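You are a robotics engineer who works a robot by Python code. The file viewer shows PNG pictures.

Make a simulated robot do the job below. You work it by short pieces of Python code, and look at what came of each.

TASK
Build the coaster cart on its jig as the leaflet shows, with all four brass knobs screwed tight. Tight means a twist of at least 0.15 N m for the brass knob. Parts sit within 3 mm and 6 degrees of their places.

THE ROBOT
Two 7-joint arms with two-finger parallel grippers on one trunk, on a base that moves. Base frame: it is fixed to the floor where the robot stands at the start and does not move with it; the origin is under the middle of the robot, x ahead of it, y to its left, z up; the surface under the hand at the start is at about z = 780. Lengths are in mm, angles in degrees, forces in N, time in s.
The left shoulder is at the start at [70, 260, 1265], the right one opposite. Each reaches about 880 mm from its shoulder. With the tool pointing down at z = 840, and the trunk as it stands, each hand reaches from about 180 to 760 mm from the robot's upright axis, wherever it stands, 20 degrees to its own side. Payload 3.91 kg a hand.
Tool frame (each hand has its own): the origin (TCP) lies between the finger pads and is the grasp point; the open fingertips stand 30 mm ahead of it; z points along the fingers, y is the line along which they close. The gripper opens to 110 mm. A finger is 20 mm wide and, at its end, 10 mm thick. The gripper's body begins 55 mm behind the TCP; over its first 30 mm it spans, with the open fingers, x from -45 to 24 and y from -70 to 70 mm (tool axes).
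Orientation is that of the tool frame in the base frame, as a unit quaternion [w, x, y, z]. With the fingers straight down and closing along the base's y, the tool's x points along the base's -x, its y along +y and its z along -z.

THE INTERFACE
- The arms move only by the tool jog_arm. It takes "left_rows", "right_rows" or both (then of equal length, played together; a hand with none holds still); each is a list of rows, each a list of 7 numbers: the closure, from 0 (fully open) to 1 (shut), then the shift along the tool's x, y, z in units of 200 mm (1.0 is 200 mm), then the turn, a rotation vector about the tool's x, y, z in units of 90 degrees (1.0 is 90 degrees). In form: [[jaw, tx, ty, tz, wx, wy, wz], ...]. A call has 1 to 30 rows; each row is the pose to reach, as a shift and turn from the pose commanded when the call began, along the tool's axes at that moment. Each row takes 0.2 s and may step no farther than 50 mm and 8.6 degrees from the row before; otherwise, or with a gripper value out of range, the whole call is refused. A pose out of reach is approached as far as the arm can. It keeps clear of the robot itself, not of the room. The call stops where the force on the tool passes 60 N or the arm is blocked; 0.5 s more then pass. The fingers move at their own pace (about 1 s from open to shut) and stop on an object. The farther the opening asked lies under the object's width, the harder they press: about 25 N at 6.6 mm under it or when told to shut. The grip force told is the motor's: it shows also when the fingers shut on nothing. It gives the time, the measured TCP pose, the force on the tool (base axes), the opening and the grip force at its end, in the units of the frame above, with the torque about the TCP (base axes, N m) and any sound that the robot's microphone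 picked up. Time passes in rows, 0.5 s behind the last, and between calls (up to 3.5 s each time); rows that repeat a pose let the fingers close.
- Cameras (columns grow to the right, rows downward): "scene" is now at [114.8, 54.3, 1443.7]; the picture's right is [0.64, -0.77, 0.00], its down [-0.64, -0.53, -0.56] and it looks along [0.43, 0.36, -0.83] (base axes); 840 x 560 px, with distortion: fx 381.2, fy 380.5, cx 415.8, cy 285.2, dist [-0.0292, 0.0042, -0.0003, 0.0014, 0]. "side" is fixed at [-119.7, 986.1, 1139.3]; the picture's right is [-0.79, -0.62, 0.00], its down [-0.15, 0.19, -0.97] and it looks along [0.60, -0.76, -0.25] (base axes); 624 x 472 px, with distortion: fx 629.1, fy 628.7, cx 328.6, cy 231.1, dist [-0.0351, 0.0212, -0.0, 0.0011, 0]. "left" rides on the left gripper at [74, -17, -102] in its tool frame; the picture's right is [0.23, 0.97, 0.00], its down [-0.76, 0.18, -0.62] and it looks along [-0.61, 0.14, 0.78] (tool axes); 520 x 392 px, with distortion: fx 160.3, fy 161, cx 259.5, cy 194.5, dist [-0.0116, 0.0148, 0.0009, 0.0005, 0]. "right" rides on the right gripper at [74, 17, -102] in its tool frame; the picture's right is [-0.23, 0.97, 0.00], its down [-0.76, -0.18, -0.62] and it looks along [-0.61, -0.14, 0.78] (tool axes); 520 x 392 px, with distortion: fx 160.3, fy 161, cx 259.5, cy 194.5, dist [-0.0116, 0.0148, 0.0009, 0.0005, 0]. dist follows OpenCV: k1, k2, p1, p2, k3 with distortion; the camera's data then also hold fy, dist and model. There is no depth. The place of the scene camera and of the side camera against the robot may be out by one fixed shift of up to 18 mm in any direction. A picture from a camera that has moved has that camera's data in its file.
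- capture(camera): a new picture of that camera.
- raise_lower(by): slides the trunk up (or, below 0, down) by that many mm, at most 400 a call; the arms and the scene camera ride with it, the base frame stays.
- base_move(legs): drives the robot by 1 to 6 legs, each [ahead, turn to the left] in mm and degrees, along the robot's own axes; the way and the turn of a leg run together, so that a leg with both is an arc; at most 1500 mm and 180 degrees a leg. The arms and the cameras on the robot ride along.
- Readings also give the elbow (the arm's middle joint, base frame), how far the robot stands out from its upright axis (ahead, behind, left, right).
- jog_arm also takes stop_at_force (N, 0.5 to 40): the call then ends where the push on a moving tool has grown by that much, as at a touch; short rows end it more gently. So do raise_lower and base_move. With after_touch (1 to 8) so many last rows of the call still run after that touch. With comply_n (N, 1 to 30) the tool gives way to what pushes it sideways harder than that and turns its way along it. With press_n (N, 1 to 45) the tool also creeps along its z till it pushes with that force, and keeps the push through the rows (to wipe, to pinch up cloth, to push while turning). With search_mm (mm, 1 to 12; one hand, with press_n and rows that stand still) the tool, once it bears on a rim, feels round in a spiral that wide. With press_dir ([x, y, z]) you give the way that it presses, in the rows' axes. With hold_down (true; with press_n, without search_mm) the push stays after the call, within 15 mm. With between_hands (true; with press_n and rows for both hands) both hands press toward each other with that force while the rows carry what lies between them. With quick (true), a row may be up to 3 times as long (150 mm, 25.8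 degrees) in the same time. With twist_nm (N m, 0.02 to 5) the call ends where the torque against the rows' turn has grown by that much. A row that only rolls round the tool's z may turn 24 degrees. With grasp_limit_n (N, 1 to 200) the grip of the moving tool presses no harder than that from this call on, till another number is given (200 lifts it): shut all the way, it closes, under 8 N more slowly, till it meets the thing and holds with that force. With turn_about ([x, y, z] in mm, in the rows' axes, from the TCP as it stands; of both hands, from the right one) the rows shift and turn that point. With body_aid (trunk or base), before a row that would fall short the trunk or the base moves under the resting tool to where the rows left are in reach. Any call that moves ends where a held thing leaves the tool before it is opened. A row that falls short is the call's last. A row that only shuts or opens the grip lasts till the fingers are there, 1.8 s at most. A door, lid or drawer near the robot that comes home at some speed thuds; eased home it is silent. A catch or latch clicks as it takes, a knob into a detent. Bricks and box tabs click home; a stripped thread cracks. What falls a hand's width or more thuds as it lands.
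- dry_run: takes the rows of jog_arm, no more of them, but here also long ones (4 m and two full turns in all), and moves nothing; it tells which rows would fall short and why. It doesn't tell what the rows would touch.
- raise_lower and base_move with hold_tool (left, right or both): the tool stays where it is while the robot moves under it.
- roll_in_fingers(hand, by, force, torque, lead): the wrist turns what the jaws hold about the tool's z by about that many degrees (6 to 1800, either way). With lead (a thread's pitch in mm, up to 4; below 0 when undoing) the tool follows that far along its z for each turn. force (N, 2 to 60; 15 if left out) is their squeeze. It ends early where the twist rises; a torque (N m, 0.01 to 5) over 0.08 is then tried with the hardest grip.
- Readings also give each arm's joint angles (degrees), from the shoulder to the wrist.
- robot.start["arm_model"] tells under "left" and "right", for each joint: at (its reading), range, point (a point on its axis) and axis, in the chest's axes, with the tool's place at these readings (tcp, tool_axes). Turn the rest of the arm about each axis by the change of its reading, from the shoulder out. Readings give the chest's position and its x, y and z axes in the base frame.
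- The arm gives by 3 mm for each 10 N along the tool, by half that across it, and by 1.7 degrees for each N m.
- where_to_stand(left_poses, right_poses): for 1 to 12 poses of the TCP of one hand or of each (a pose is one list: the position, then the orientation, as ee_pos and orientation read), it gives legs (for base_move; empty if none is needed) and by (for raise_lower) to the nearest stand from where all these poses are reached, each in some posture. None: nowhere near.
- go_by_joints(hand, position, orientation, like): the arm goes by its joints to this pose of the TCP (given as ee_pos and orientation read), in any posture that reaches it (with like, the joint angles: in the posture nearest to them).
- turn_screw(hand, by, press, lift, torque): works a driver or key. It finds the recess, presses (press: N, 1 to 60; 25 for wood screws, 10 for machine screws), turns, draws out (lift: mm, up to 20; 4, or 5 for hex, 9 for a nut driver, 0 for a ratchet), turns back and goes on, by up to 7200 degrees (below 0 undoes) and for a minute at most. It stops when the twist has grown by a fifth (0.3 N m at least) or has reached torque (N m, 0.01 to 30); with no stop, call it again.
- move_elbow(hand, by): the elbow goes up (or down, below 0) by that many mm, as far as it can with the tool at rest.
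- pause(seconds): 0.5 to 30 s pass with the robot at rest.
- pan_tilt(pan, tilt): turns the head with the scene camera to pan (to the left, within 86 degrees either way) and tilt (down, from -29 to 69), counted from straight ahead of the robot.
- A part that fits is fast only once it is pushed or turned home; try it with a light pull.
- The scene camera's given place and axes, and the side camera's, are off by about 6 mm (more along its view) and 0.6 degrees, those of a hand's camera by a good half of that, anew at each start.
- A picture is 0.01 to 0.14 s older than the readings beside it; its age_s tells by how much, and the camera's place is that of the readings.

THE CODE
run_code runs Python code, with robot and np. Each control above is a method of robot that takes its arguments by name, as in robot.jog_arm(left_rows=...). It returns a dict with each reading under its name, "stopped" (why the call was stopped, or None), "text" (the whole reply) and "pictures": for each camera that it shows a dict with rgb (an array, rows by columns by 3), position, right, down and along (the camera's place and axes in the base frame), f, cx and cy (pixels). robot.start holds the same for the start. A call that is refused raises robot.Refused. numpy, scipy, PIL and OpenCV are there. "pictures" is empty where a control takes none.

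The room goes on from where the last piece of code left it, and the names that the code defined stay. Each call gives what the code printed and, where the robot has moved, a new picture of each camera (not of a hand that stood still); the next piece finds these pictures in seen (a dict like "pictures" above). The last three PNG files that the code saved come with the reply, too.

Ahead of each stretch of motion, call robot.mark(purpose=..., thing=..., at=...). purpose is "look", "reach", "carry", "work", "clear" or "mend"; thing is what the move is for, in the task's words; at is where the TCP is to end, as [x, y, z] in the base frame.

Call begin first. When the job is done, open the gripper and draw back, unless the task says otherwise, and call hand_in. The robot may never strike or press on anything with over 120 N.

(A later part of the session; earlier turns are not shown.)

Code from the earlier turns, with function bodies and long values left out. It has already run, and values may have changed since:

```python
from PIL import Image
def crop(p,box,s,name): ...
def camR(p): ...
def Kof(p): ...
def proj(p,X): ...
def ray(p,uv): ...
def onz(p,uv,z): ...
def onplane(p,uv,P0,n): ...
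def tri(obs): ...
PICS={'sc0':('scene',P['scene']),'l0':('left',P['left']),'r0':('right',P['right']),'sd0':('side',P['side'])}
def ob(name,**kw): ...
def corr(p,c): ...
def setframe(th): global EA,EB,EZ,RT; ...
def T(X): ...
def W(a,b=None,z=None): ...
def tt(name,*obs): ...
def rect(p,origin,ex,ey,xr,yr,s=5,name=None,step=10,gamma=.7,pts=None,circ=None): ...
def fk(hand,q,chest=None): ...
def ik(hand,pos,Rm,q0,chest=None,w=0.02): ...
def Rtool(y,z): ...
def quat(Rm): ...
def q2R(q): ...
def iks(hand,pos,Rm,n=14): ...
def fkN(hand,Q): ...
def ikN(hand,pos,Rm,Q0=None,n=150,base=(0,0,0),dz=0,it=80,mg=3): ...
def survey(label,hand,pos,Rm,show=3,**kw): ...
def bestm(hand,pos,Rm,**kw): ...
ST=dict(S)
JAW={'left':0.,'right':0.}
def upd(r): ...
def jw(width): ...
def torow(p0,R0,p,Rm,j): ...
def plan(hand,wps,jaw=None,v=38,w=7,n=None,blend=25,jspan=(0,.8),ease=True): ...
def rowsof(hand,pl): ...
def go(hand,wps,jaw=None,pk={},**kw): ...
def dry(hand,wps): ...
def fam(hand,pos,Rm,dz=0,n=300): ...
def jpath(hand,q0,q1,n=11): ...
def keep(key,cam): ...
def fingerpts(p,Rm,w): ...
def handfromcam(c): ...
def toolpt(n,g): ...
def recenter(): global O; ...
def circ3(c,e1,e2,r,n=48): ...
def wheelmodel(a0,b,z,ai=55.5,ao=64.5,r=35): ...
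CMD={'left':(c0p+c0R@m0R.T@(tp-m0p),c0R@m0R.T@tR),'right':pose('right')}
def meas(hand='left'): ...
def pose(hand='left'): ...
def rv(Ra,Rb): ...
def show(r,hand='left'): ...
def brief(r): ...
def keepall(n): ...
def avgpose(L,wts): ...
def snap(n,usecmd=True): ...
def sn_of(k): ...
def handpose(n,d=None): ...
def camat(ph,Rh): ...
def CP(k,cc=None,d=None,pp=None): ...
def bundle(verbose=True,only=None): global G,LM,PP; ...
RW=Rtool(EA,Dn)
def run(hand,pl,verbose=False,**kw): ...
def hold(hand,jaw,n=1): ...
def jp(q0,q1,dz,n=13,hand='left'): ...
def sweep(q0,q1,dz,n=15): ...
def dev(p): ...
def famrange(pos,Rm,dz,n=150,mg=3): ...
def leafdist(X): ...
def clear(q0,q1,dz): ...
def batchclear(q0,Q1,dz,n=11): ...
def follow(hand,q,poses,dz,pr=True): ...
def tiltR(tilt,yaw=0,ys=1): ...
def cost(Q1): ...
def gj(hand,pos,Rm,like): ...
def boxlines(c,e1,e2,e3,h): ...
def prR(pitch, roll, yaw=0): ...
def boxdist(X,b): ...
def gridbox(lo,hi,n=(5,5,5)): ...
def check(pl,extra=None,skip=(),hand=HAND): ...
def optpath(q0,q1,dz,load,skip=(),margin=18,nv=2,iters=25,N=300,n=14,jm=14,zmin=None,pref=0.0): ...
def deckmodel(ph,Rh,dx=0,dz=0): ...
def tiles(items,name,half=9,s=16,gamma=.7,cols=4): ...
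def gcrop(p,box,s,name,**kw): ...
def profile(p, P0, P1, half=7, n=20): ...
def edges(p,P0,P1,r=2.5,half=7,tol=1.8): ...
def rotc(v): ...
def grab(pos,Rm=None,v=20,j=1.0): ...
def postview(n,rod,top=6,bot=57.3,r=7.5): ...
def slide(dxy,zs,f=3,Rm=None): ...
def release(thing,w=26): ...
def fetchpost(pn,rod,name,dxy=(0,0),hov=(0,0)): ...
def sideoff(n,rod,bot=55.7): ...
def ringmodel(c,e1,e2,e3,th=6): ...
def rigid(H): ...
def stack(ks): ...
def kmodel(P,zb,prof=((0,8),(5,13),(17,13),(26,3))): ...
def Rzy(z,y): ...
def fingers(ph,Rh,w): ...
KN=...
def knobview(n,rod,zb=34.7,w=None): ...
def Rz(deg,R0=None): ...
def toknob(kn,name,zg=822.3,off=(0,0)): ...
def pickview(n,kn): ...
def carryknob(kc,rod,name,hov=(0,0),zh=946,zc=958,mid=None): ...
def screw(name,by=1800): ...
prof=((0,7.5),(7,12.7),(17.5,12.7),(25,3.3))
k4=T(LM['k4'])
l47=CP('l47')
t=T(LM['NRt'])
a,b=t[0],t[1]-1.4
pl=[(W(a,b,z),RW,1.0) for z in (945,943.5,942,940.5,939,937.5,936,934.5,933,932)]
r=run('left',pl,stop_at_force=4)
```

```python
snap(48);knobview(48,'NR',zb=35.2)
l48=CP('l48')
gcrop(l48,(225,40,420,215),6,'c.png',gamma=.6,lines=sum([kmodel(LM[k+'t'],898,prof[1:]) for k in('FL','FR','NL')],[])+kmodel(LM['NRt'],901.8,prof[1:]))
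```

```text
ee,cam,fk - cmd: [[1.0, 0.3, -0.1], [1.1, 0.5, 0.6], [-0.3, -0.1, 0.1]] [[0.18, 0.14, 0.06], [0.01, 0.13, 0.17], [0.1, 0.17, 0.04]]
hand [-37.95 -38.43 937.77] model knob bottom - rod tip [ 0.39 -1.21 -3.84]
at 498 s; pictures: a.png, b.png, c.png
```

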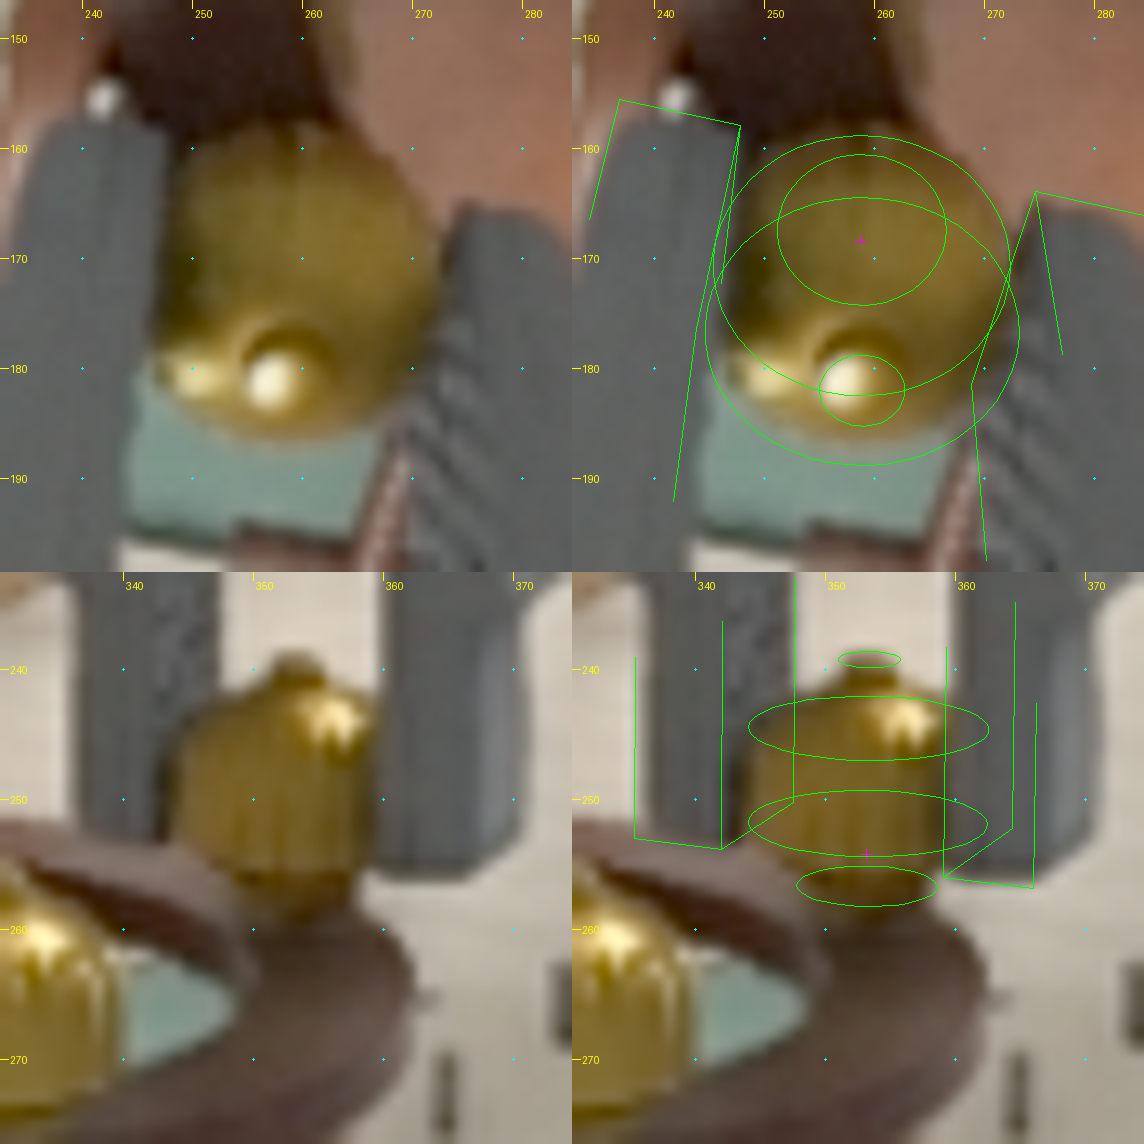

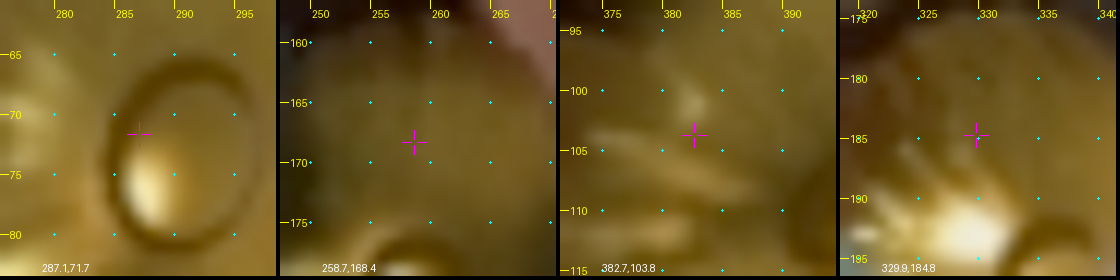

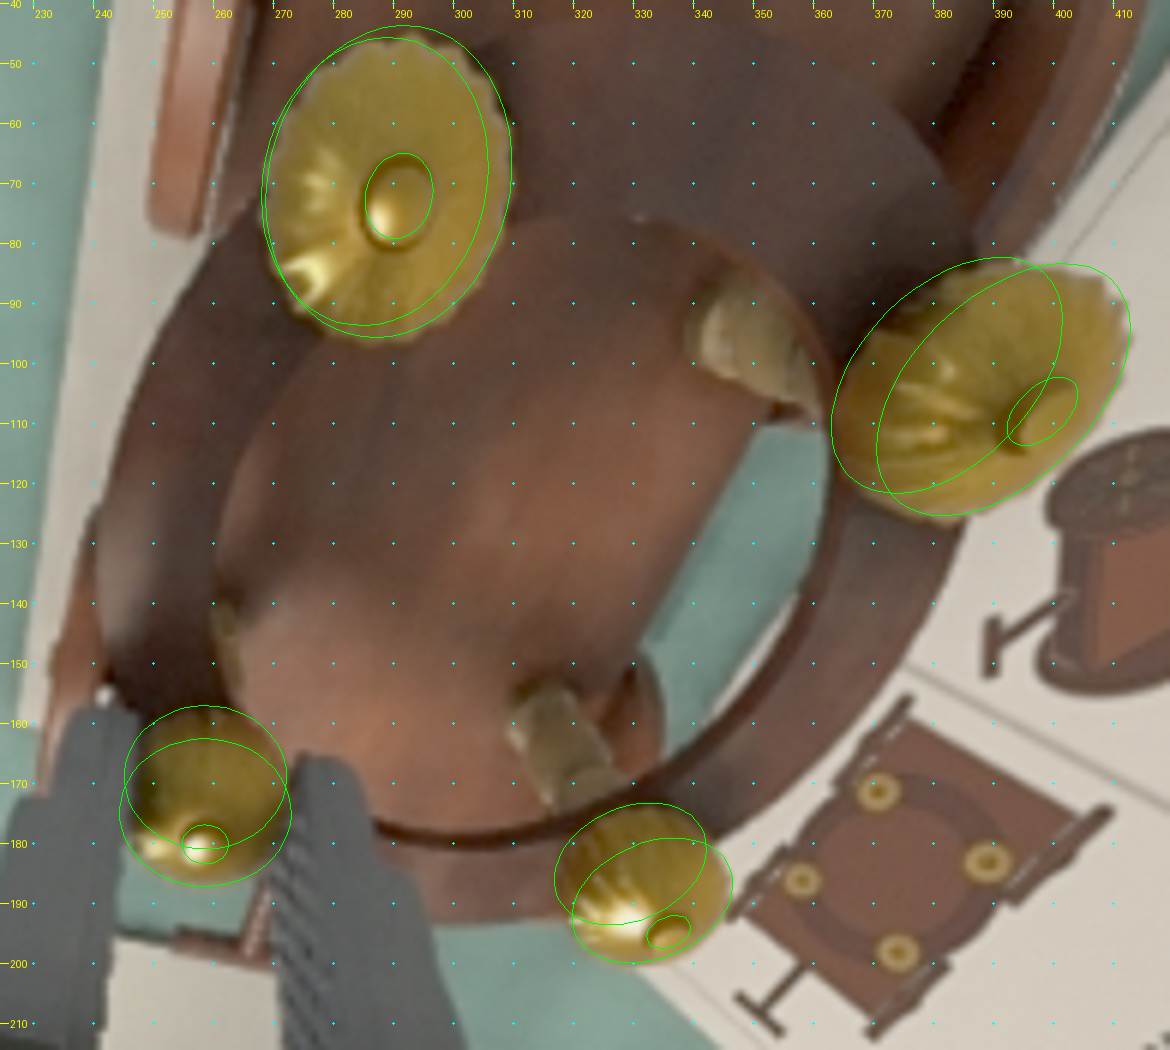

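```python
p0,R0=CMD['left'];ax=np.array([1.2,0,0]);A=200
robot.mark(purpose='work',thing='fourth brass knob',at=list(p0-4*EZ))
angs=[8,24,44,66,88,110,132,154,174,190,200]
rows=[[1.0,0,0,(0.4+0.8*a_/360)/200,0,0,a_/90] for a_ in angs]
try: r=upd(robot.jog_arm(left_rows=rows,turn_about=list(ax),twist_nm=0.15))
except robot.Refused as e:
    print('refused',e);r=None
if r is not None:
    R1=Rz(A,R0);CMD['left']=(p0+R0@ax-R1@ax-EZ*(0.4+0.8*A/360),R1);show(r);print(brief(r))
```

```text
stop None | T [-38.58 -36.07 936.4 ] w 23.8 gf 25.1 F [ 0.17 -0.56  0.8 ] M [-0.    0.03  0.02] q [82.5, 47.4, -123.0, 120.4, -57.9, -23.1, -118.2] chest z 1376.9 t 500.5
   cmd [-37.98 -36.26 936.78] meas-cmd [-0.6   0.19 -0.38] [ 0.16 -0.05  0.25]
left joints allow a turn about the tool's z of: [50.0, -290.0]
at 501 s; pictures: scene, left, side
```

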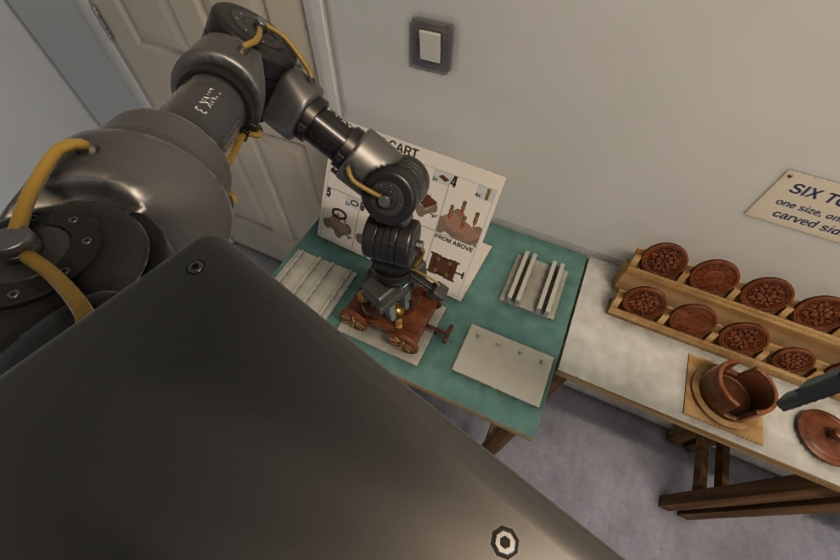

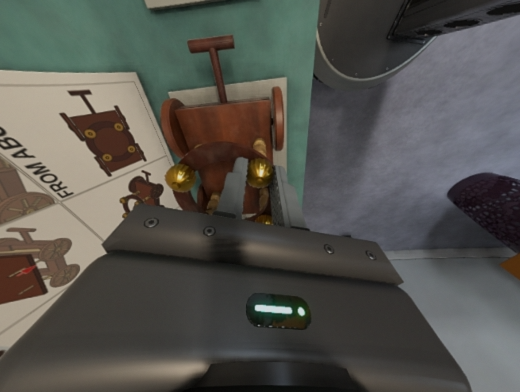

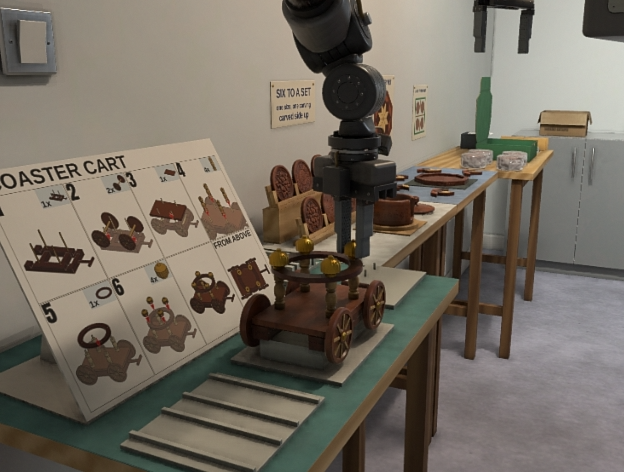

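```python
snap(49)
p1,R1=CMD['left'];pc_=p1+R1@ax
back=[10,32,55,78,101,124,146,160]
rows=[[jw(37),0,0,0,0,0,0]]+[[jw(37),1.2/200*min(1,(i+1)/4),0,0,0,0,-a_/90] for i,a_ in enumerate(back)]
r=upd(robot.jog_arm(left_rows=rows));CMD['left']=(pc_,Rz(-160,R1));JAW['left']=jw(37);show(r)
```

```text
ee,cam,fk - cmd: [[-0.6, 0.2, -0.4], [0.9, -2.9, 1.1], [0.1, 1.0, 0.3]] [[0.16, -0.05, 0.25], [0.13, -0.11, 0.45], [0.12, -0.13, 0.19]]
stop None | T [-37.58 -37.45 935.6 ] w 36.4 gf 0.0 F [-0.37  0.6   0.1 ] M [-0.02 -0.    0.01] q [76.0, 49.6, -112.7, 119.9, -64.2, -24.0, 40.6] chest z 1376.9 t 503.2
   cmd [-38.39 -37.39 936.78] meas-cmd [ 0.82 -0.06 -1.18] [-0.22 -0.07  0.26]
at 503 s; pictures: scene, left, side
```

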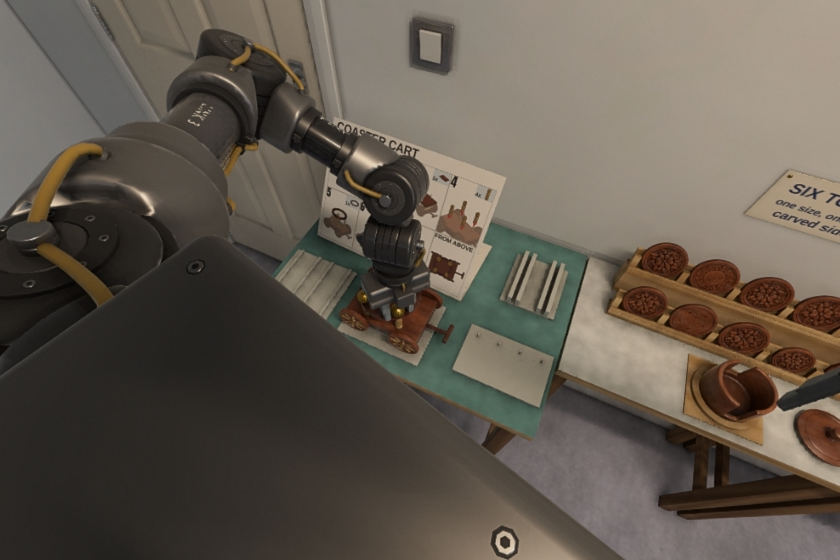

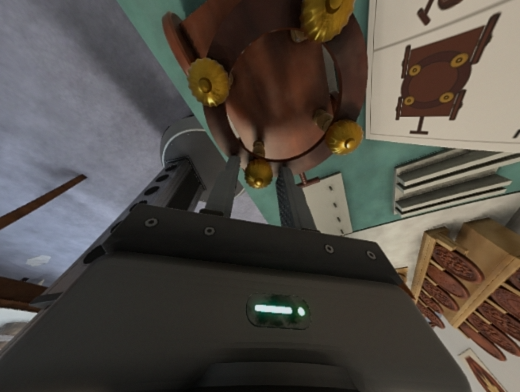

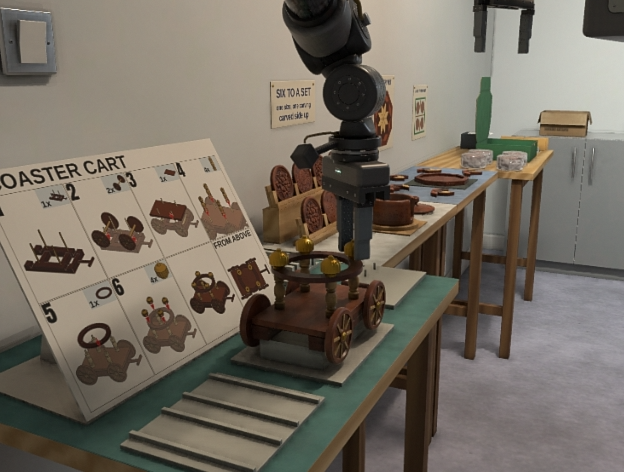

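```python
snap(50);knobview(50,'NR',zb=35.2)
```

```text
ee,cam,fk - cmd: [[0.8, -0.1, -1.2], [2.3, -1.1, -0.2], [0.1, 0.5, -0.7]] [[-0.22, -0.07, 0.26], [-0.34, -0.0, 0.47], [-0.22, -0.01, 0.31]]
hand [-37.64 -37.57 936.34] model knob bottom - rod tip [ 0.76 -0.49 -5.27]
at 503 s; pictures: a.png, b.png
```

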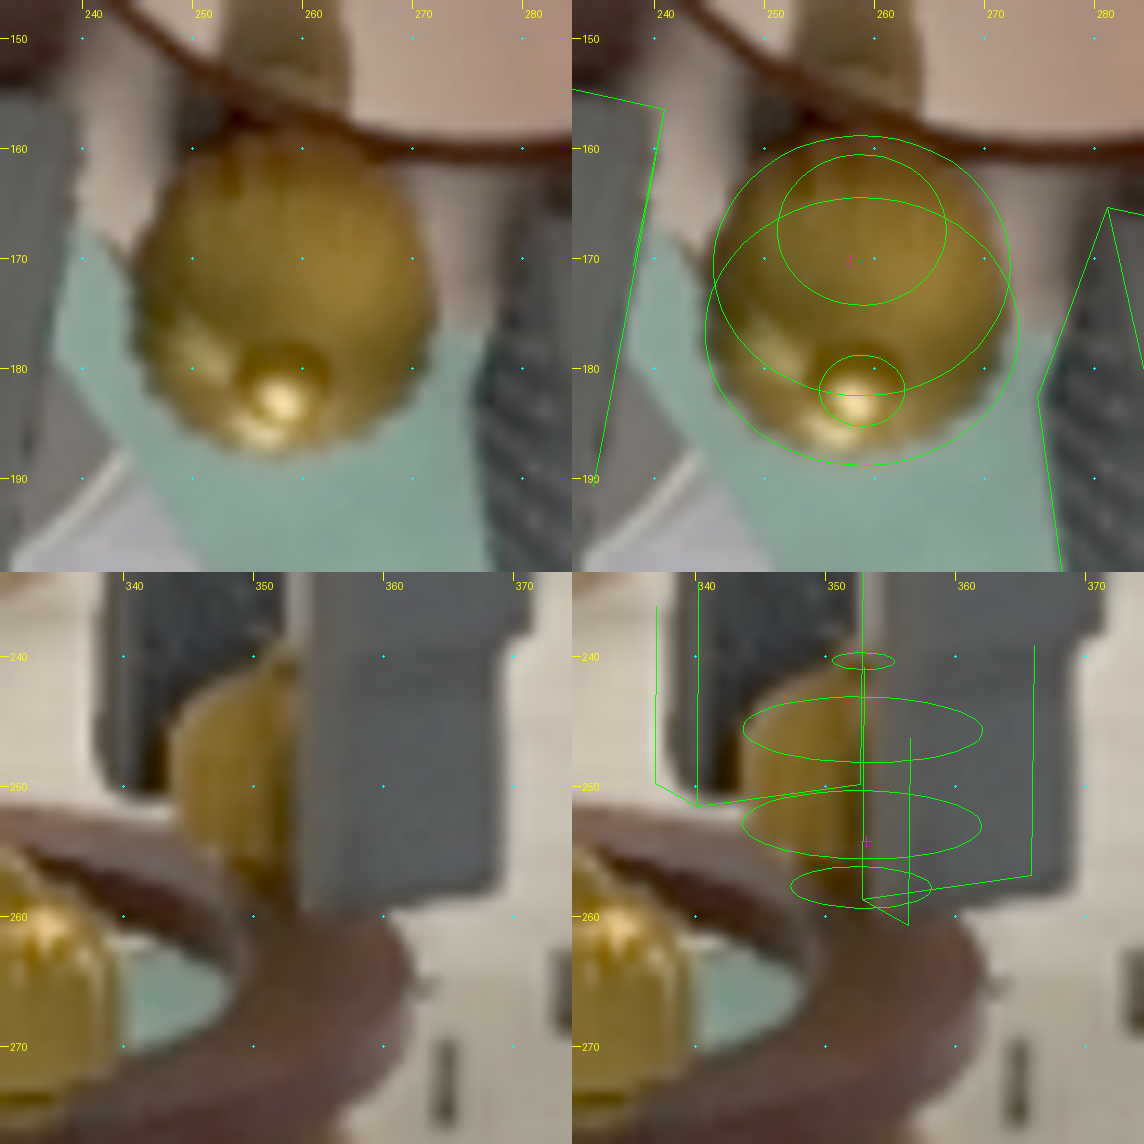

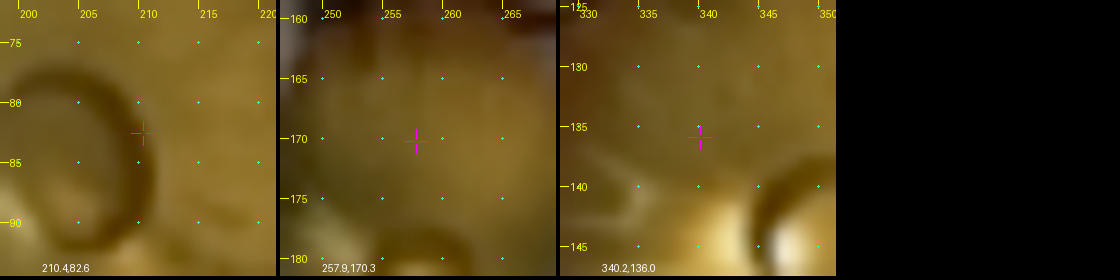

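```python
r=screw('fourth brass knob',by=720)
if not r['stopped']: r=screw('fourth brass knob',by=900)
```

```text
stop None | T [-37.33 -38.95 933.5 ] w 37.7 gf 0.1 F [0.48 0.29 0.  ] M [-0.02  0.   -0.01] q [55.9, 50.9, -82.5, 118.2, -82.8, -27.9, -142.3] chest z 1378.9 t 541.5
   cmd [-38.39 -37.39 934.21] meas-cmd [ 1.07 -1.56 -0.71] [ 0.43 -0.22  0.  ]
    left_mean force [0.09, 0.03, 0.06]
    right_mean force [-0.23, -0.15, -0.19]
left_mean force: [0.09, 0.03, 0.06]
fingers rolled: 720.0
strokes: 5 
angle -139.7499332571013
stop the twist at the wrist rose to the torque asked for | T [-37.75 -37.31 933.  ] w 37.7 gf 0.0 F [-0.15  1.07  1.  ] M [ 0.03 -0.01  0.01] q [53.5, 50.8, -79.1, 118.1, -84.6, -28.2, 19.8] chest z 1378.9 t 591.8
   cmd [-38.39 -37.39 933.57] meas-cmd [ 0.64  0.08 -0.57] [0.23 0.04 0.  ]
    left_mean force [-0.13, 0.06, -0.21]
    right_mean force [0.01, -0.31, 0.35]
left_mean force: [-0.13, 0.06, -0.21]
fingers rolled: 553.0
strokes: 6
stopped: the twist at the wrist rose to the torque asked for 
angle 57.84943850762951
at 592 s; pictures: scene, left, side
```

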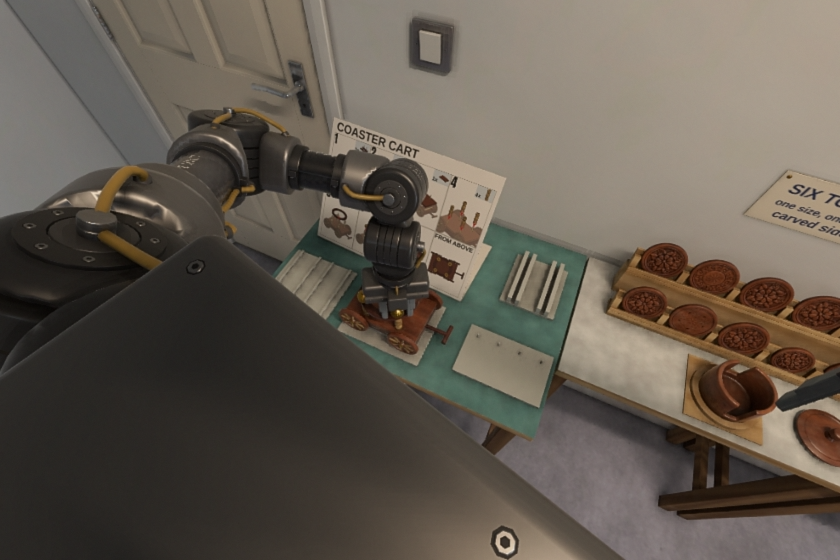

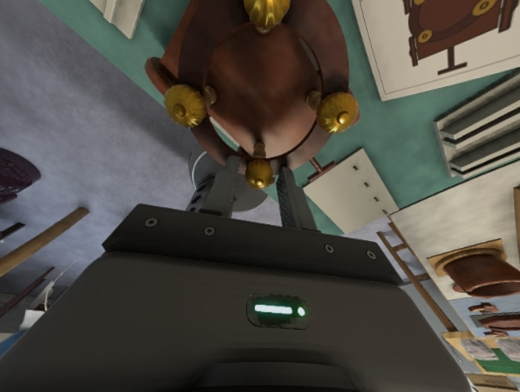

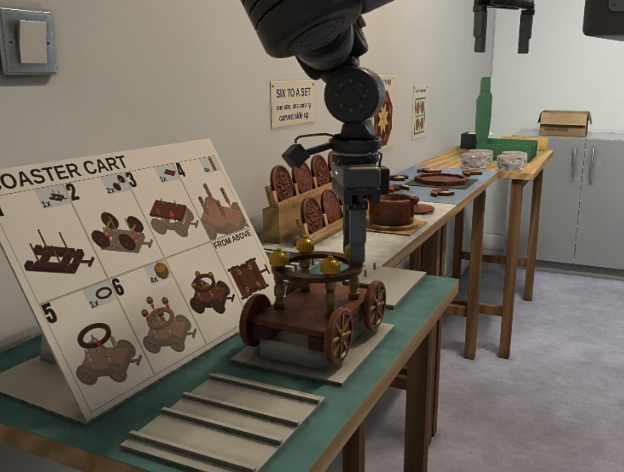

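```python
snap(51,usecmd=False)
c=T(CMD['left'][0]);R0=CMD['left'][1]
end=W(-125,-95,1030)
robot.mark(purpose='clear',thing='coaster cart',at=list(end))
pl=plan('left',[(W(c[0],c[1],978),R0),(end,R0)],v=34,blend=14,jaw=jw(80),jspan=(.35,1))
check(pl,skip=('knobs',))
d=robot.dry_run(left_rows=rowsof('left',pl))['text'];print(d)
if 'every row' in d: r=run('left',pl)
```

```text
ee,cam,fk - cmd: [[0.6, 0.1, -0.6], [2.6, 0.2, 1.2], [-0.1, -0.2, 0.6]] [[0.23, 0.04, 0.0], [0.37, 0.21, 0.27], [0.3, 0.1, 0.1]]
[-38. -37. 947.] ['hand ring 10']
[-40. -38. 972.] ['hand ring 35']
[-58. -50. 990.] ['hand ring 53']
[ -81.  -65. 1003.] ['hand ring 69']
[-103.  -81. 1017.] ['hand ring 89']
[-118.  -90. 1026.] ['hand ring 105']
[-125.  -95. 1030.] ['hand ring 113']
left hand would fall short: row 7 (row 7: joint 3, 4 at its end (1 is at the shoulder); short by 7.0 mm and 0.0 degrees; the last pose is in reach with the trunk moved by 50.0 mm; with body_aid the robot looks for a place from which the rows are in reach)
at 592 s; pictures: scene, side
```

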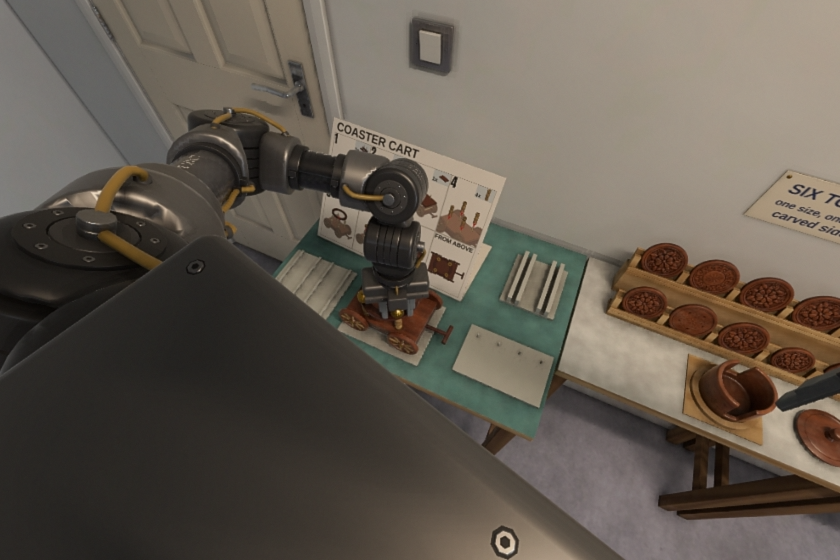

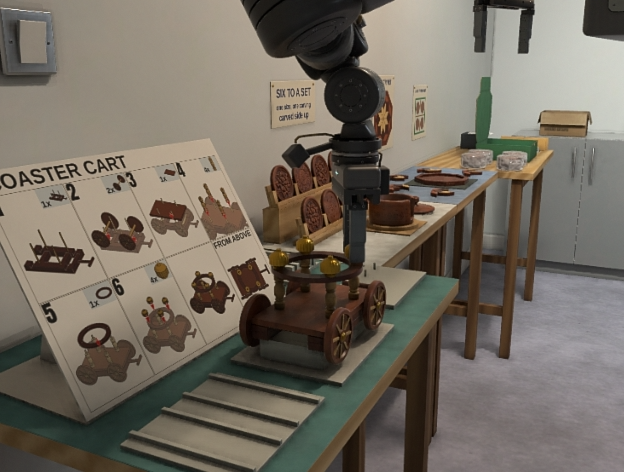

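```python
end=W(-60,-165,1020)
robot.mark(purpose='clear',thing='coaster cart',at=list(end))
pl=plan('left',[(W(c[0],c[1],978),R0),(end,R0)],v=34,blend=14,jaw=jw(80),jspan=(.35,1))
d=robot.dry_run(left_rows=rowsof('left',pl))['text'];print(d)
if 'every row' in d: r=run('left',pl)
```

```text
every row is in reach
stop None | T [ -58.74 -164.77 1019.  ] w 80.0 gf 0.1 F [ 0.22  0.05 -0.2 ] M [-0.01 -0.01 -0.03] q [90.9, 26.4, -114.6, 128.4, -70.6, -14.0, 55.7] chest z 1374.7 t 593.9
   cmd [ -60. -165. 1020.] meas-cmd [ 1.26  0.23 -1.  ] [ 0.38 -0.17  0.26]
at 594 s; pictures: scene, left, side
```

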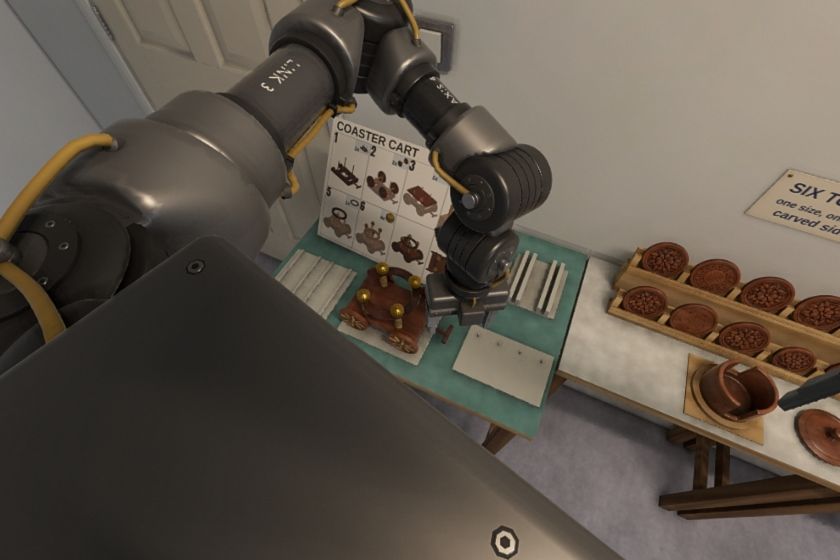

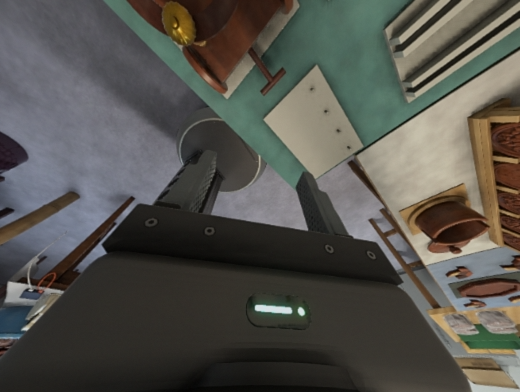

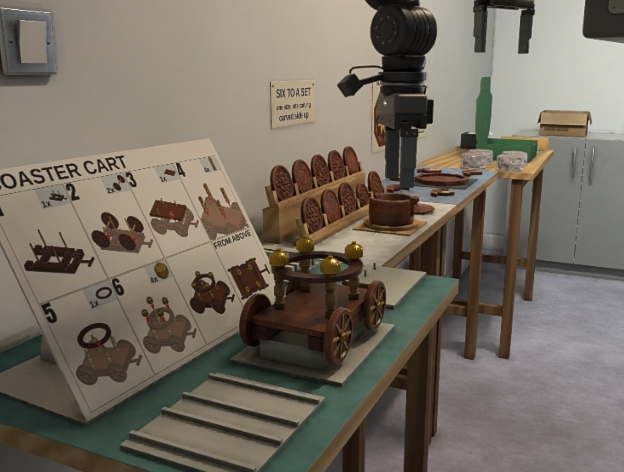

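```python
snap(52);d52,s52=CP('sd52'),CP('sc52')
gcrop(d52,(228,228,400,390),6,'a.png',gamma=.7,lines=sum([kmodel(LM[k+'t'],898,(prof[0],prof[3])) for k in('FL','FR','NL','NR')],[]))
gcrop(s52,(325,225,470,370),7,'b.png',gamma=.7)
A_=PICS['sd0'][1]['rgb'].astype(float);B_=seen['side']['rgb'].astype(float)
B_*=A_[:200,:250].mean()/B_[:200,:250].mean()
D=np.clip(np.abs(A_-B_).max(2)*3,0,255).astype(np.uint8)
out=Image.new('RGB',(1248,472));out.paste(Image.fromarray(PICS['sd0'][1]['rgb']),(0,0));out.paste(Image.fromarray(D).convert('RGB'),(624,0));out.save('c.png')
```

```text
ee,cam,fk - cmd: [[1.3, 0.2, -1.0], [2.1, -0.0, 0.2], [-0.1, 0.9, -1.8]] [[0.38, -0.17, 0.26], [0.4, -0.13, 0.45], [0.49, -0.11, 0.33]]
at 594 s; pictures: a.png, b.png, c.png
```

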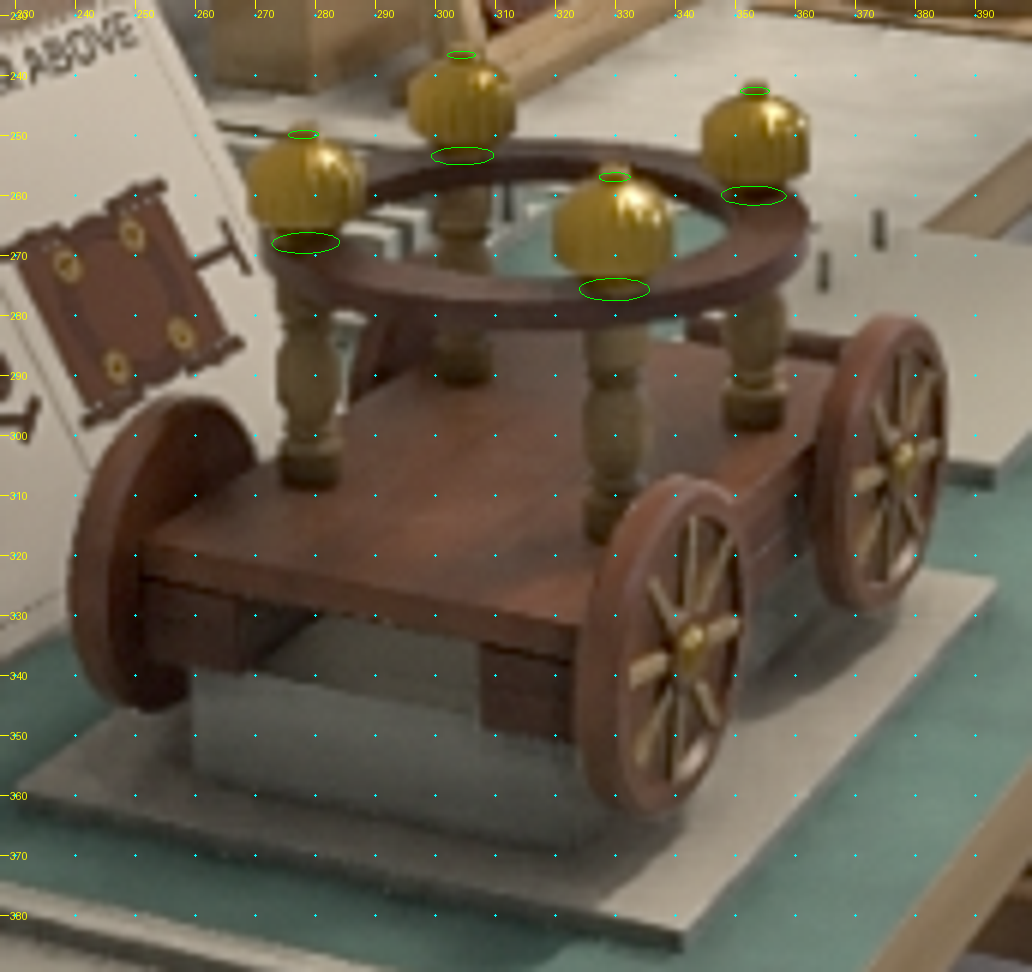

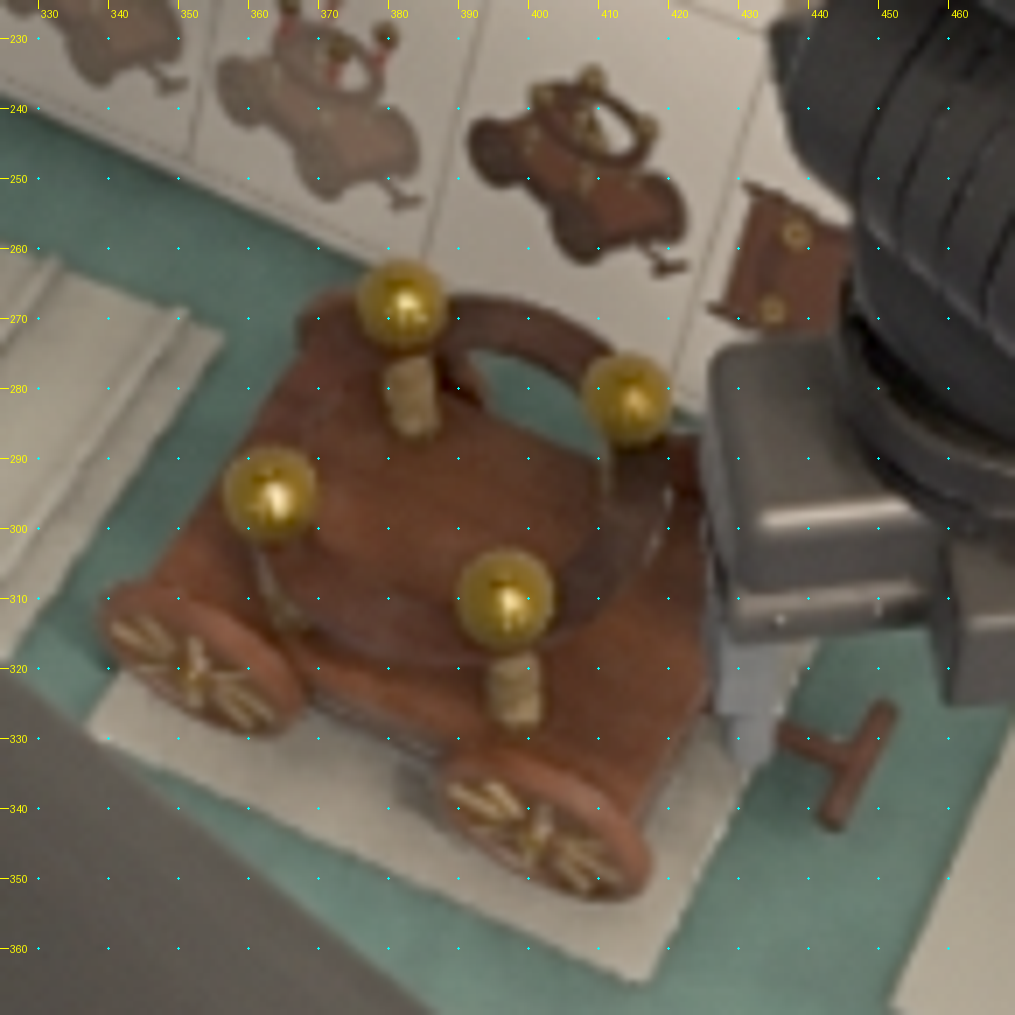

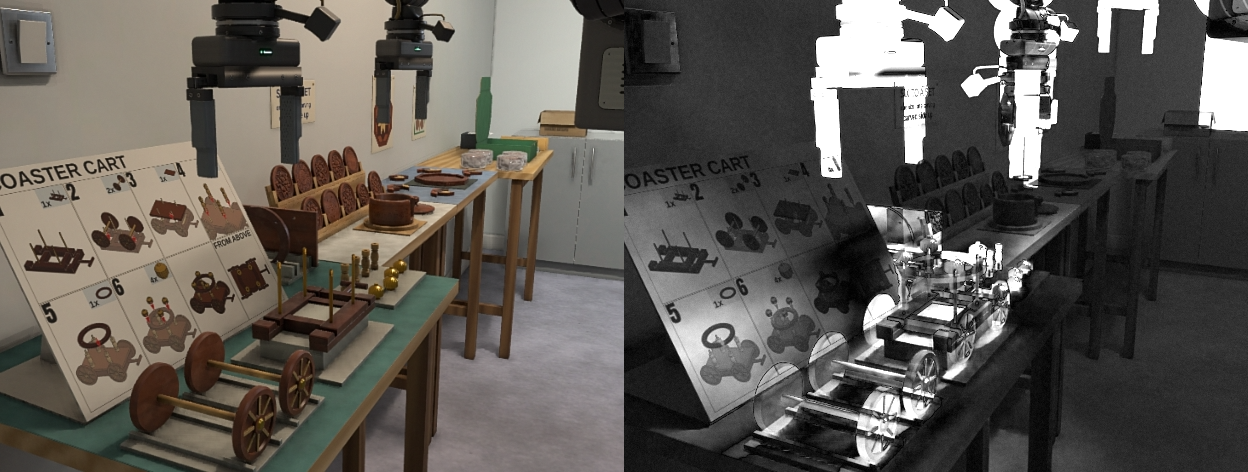

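Request:
hand_in()

```text
Handed in.
```

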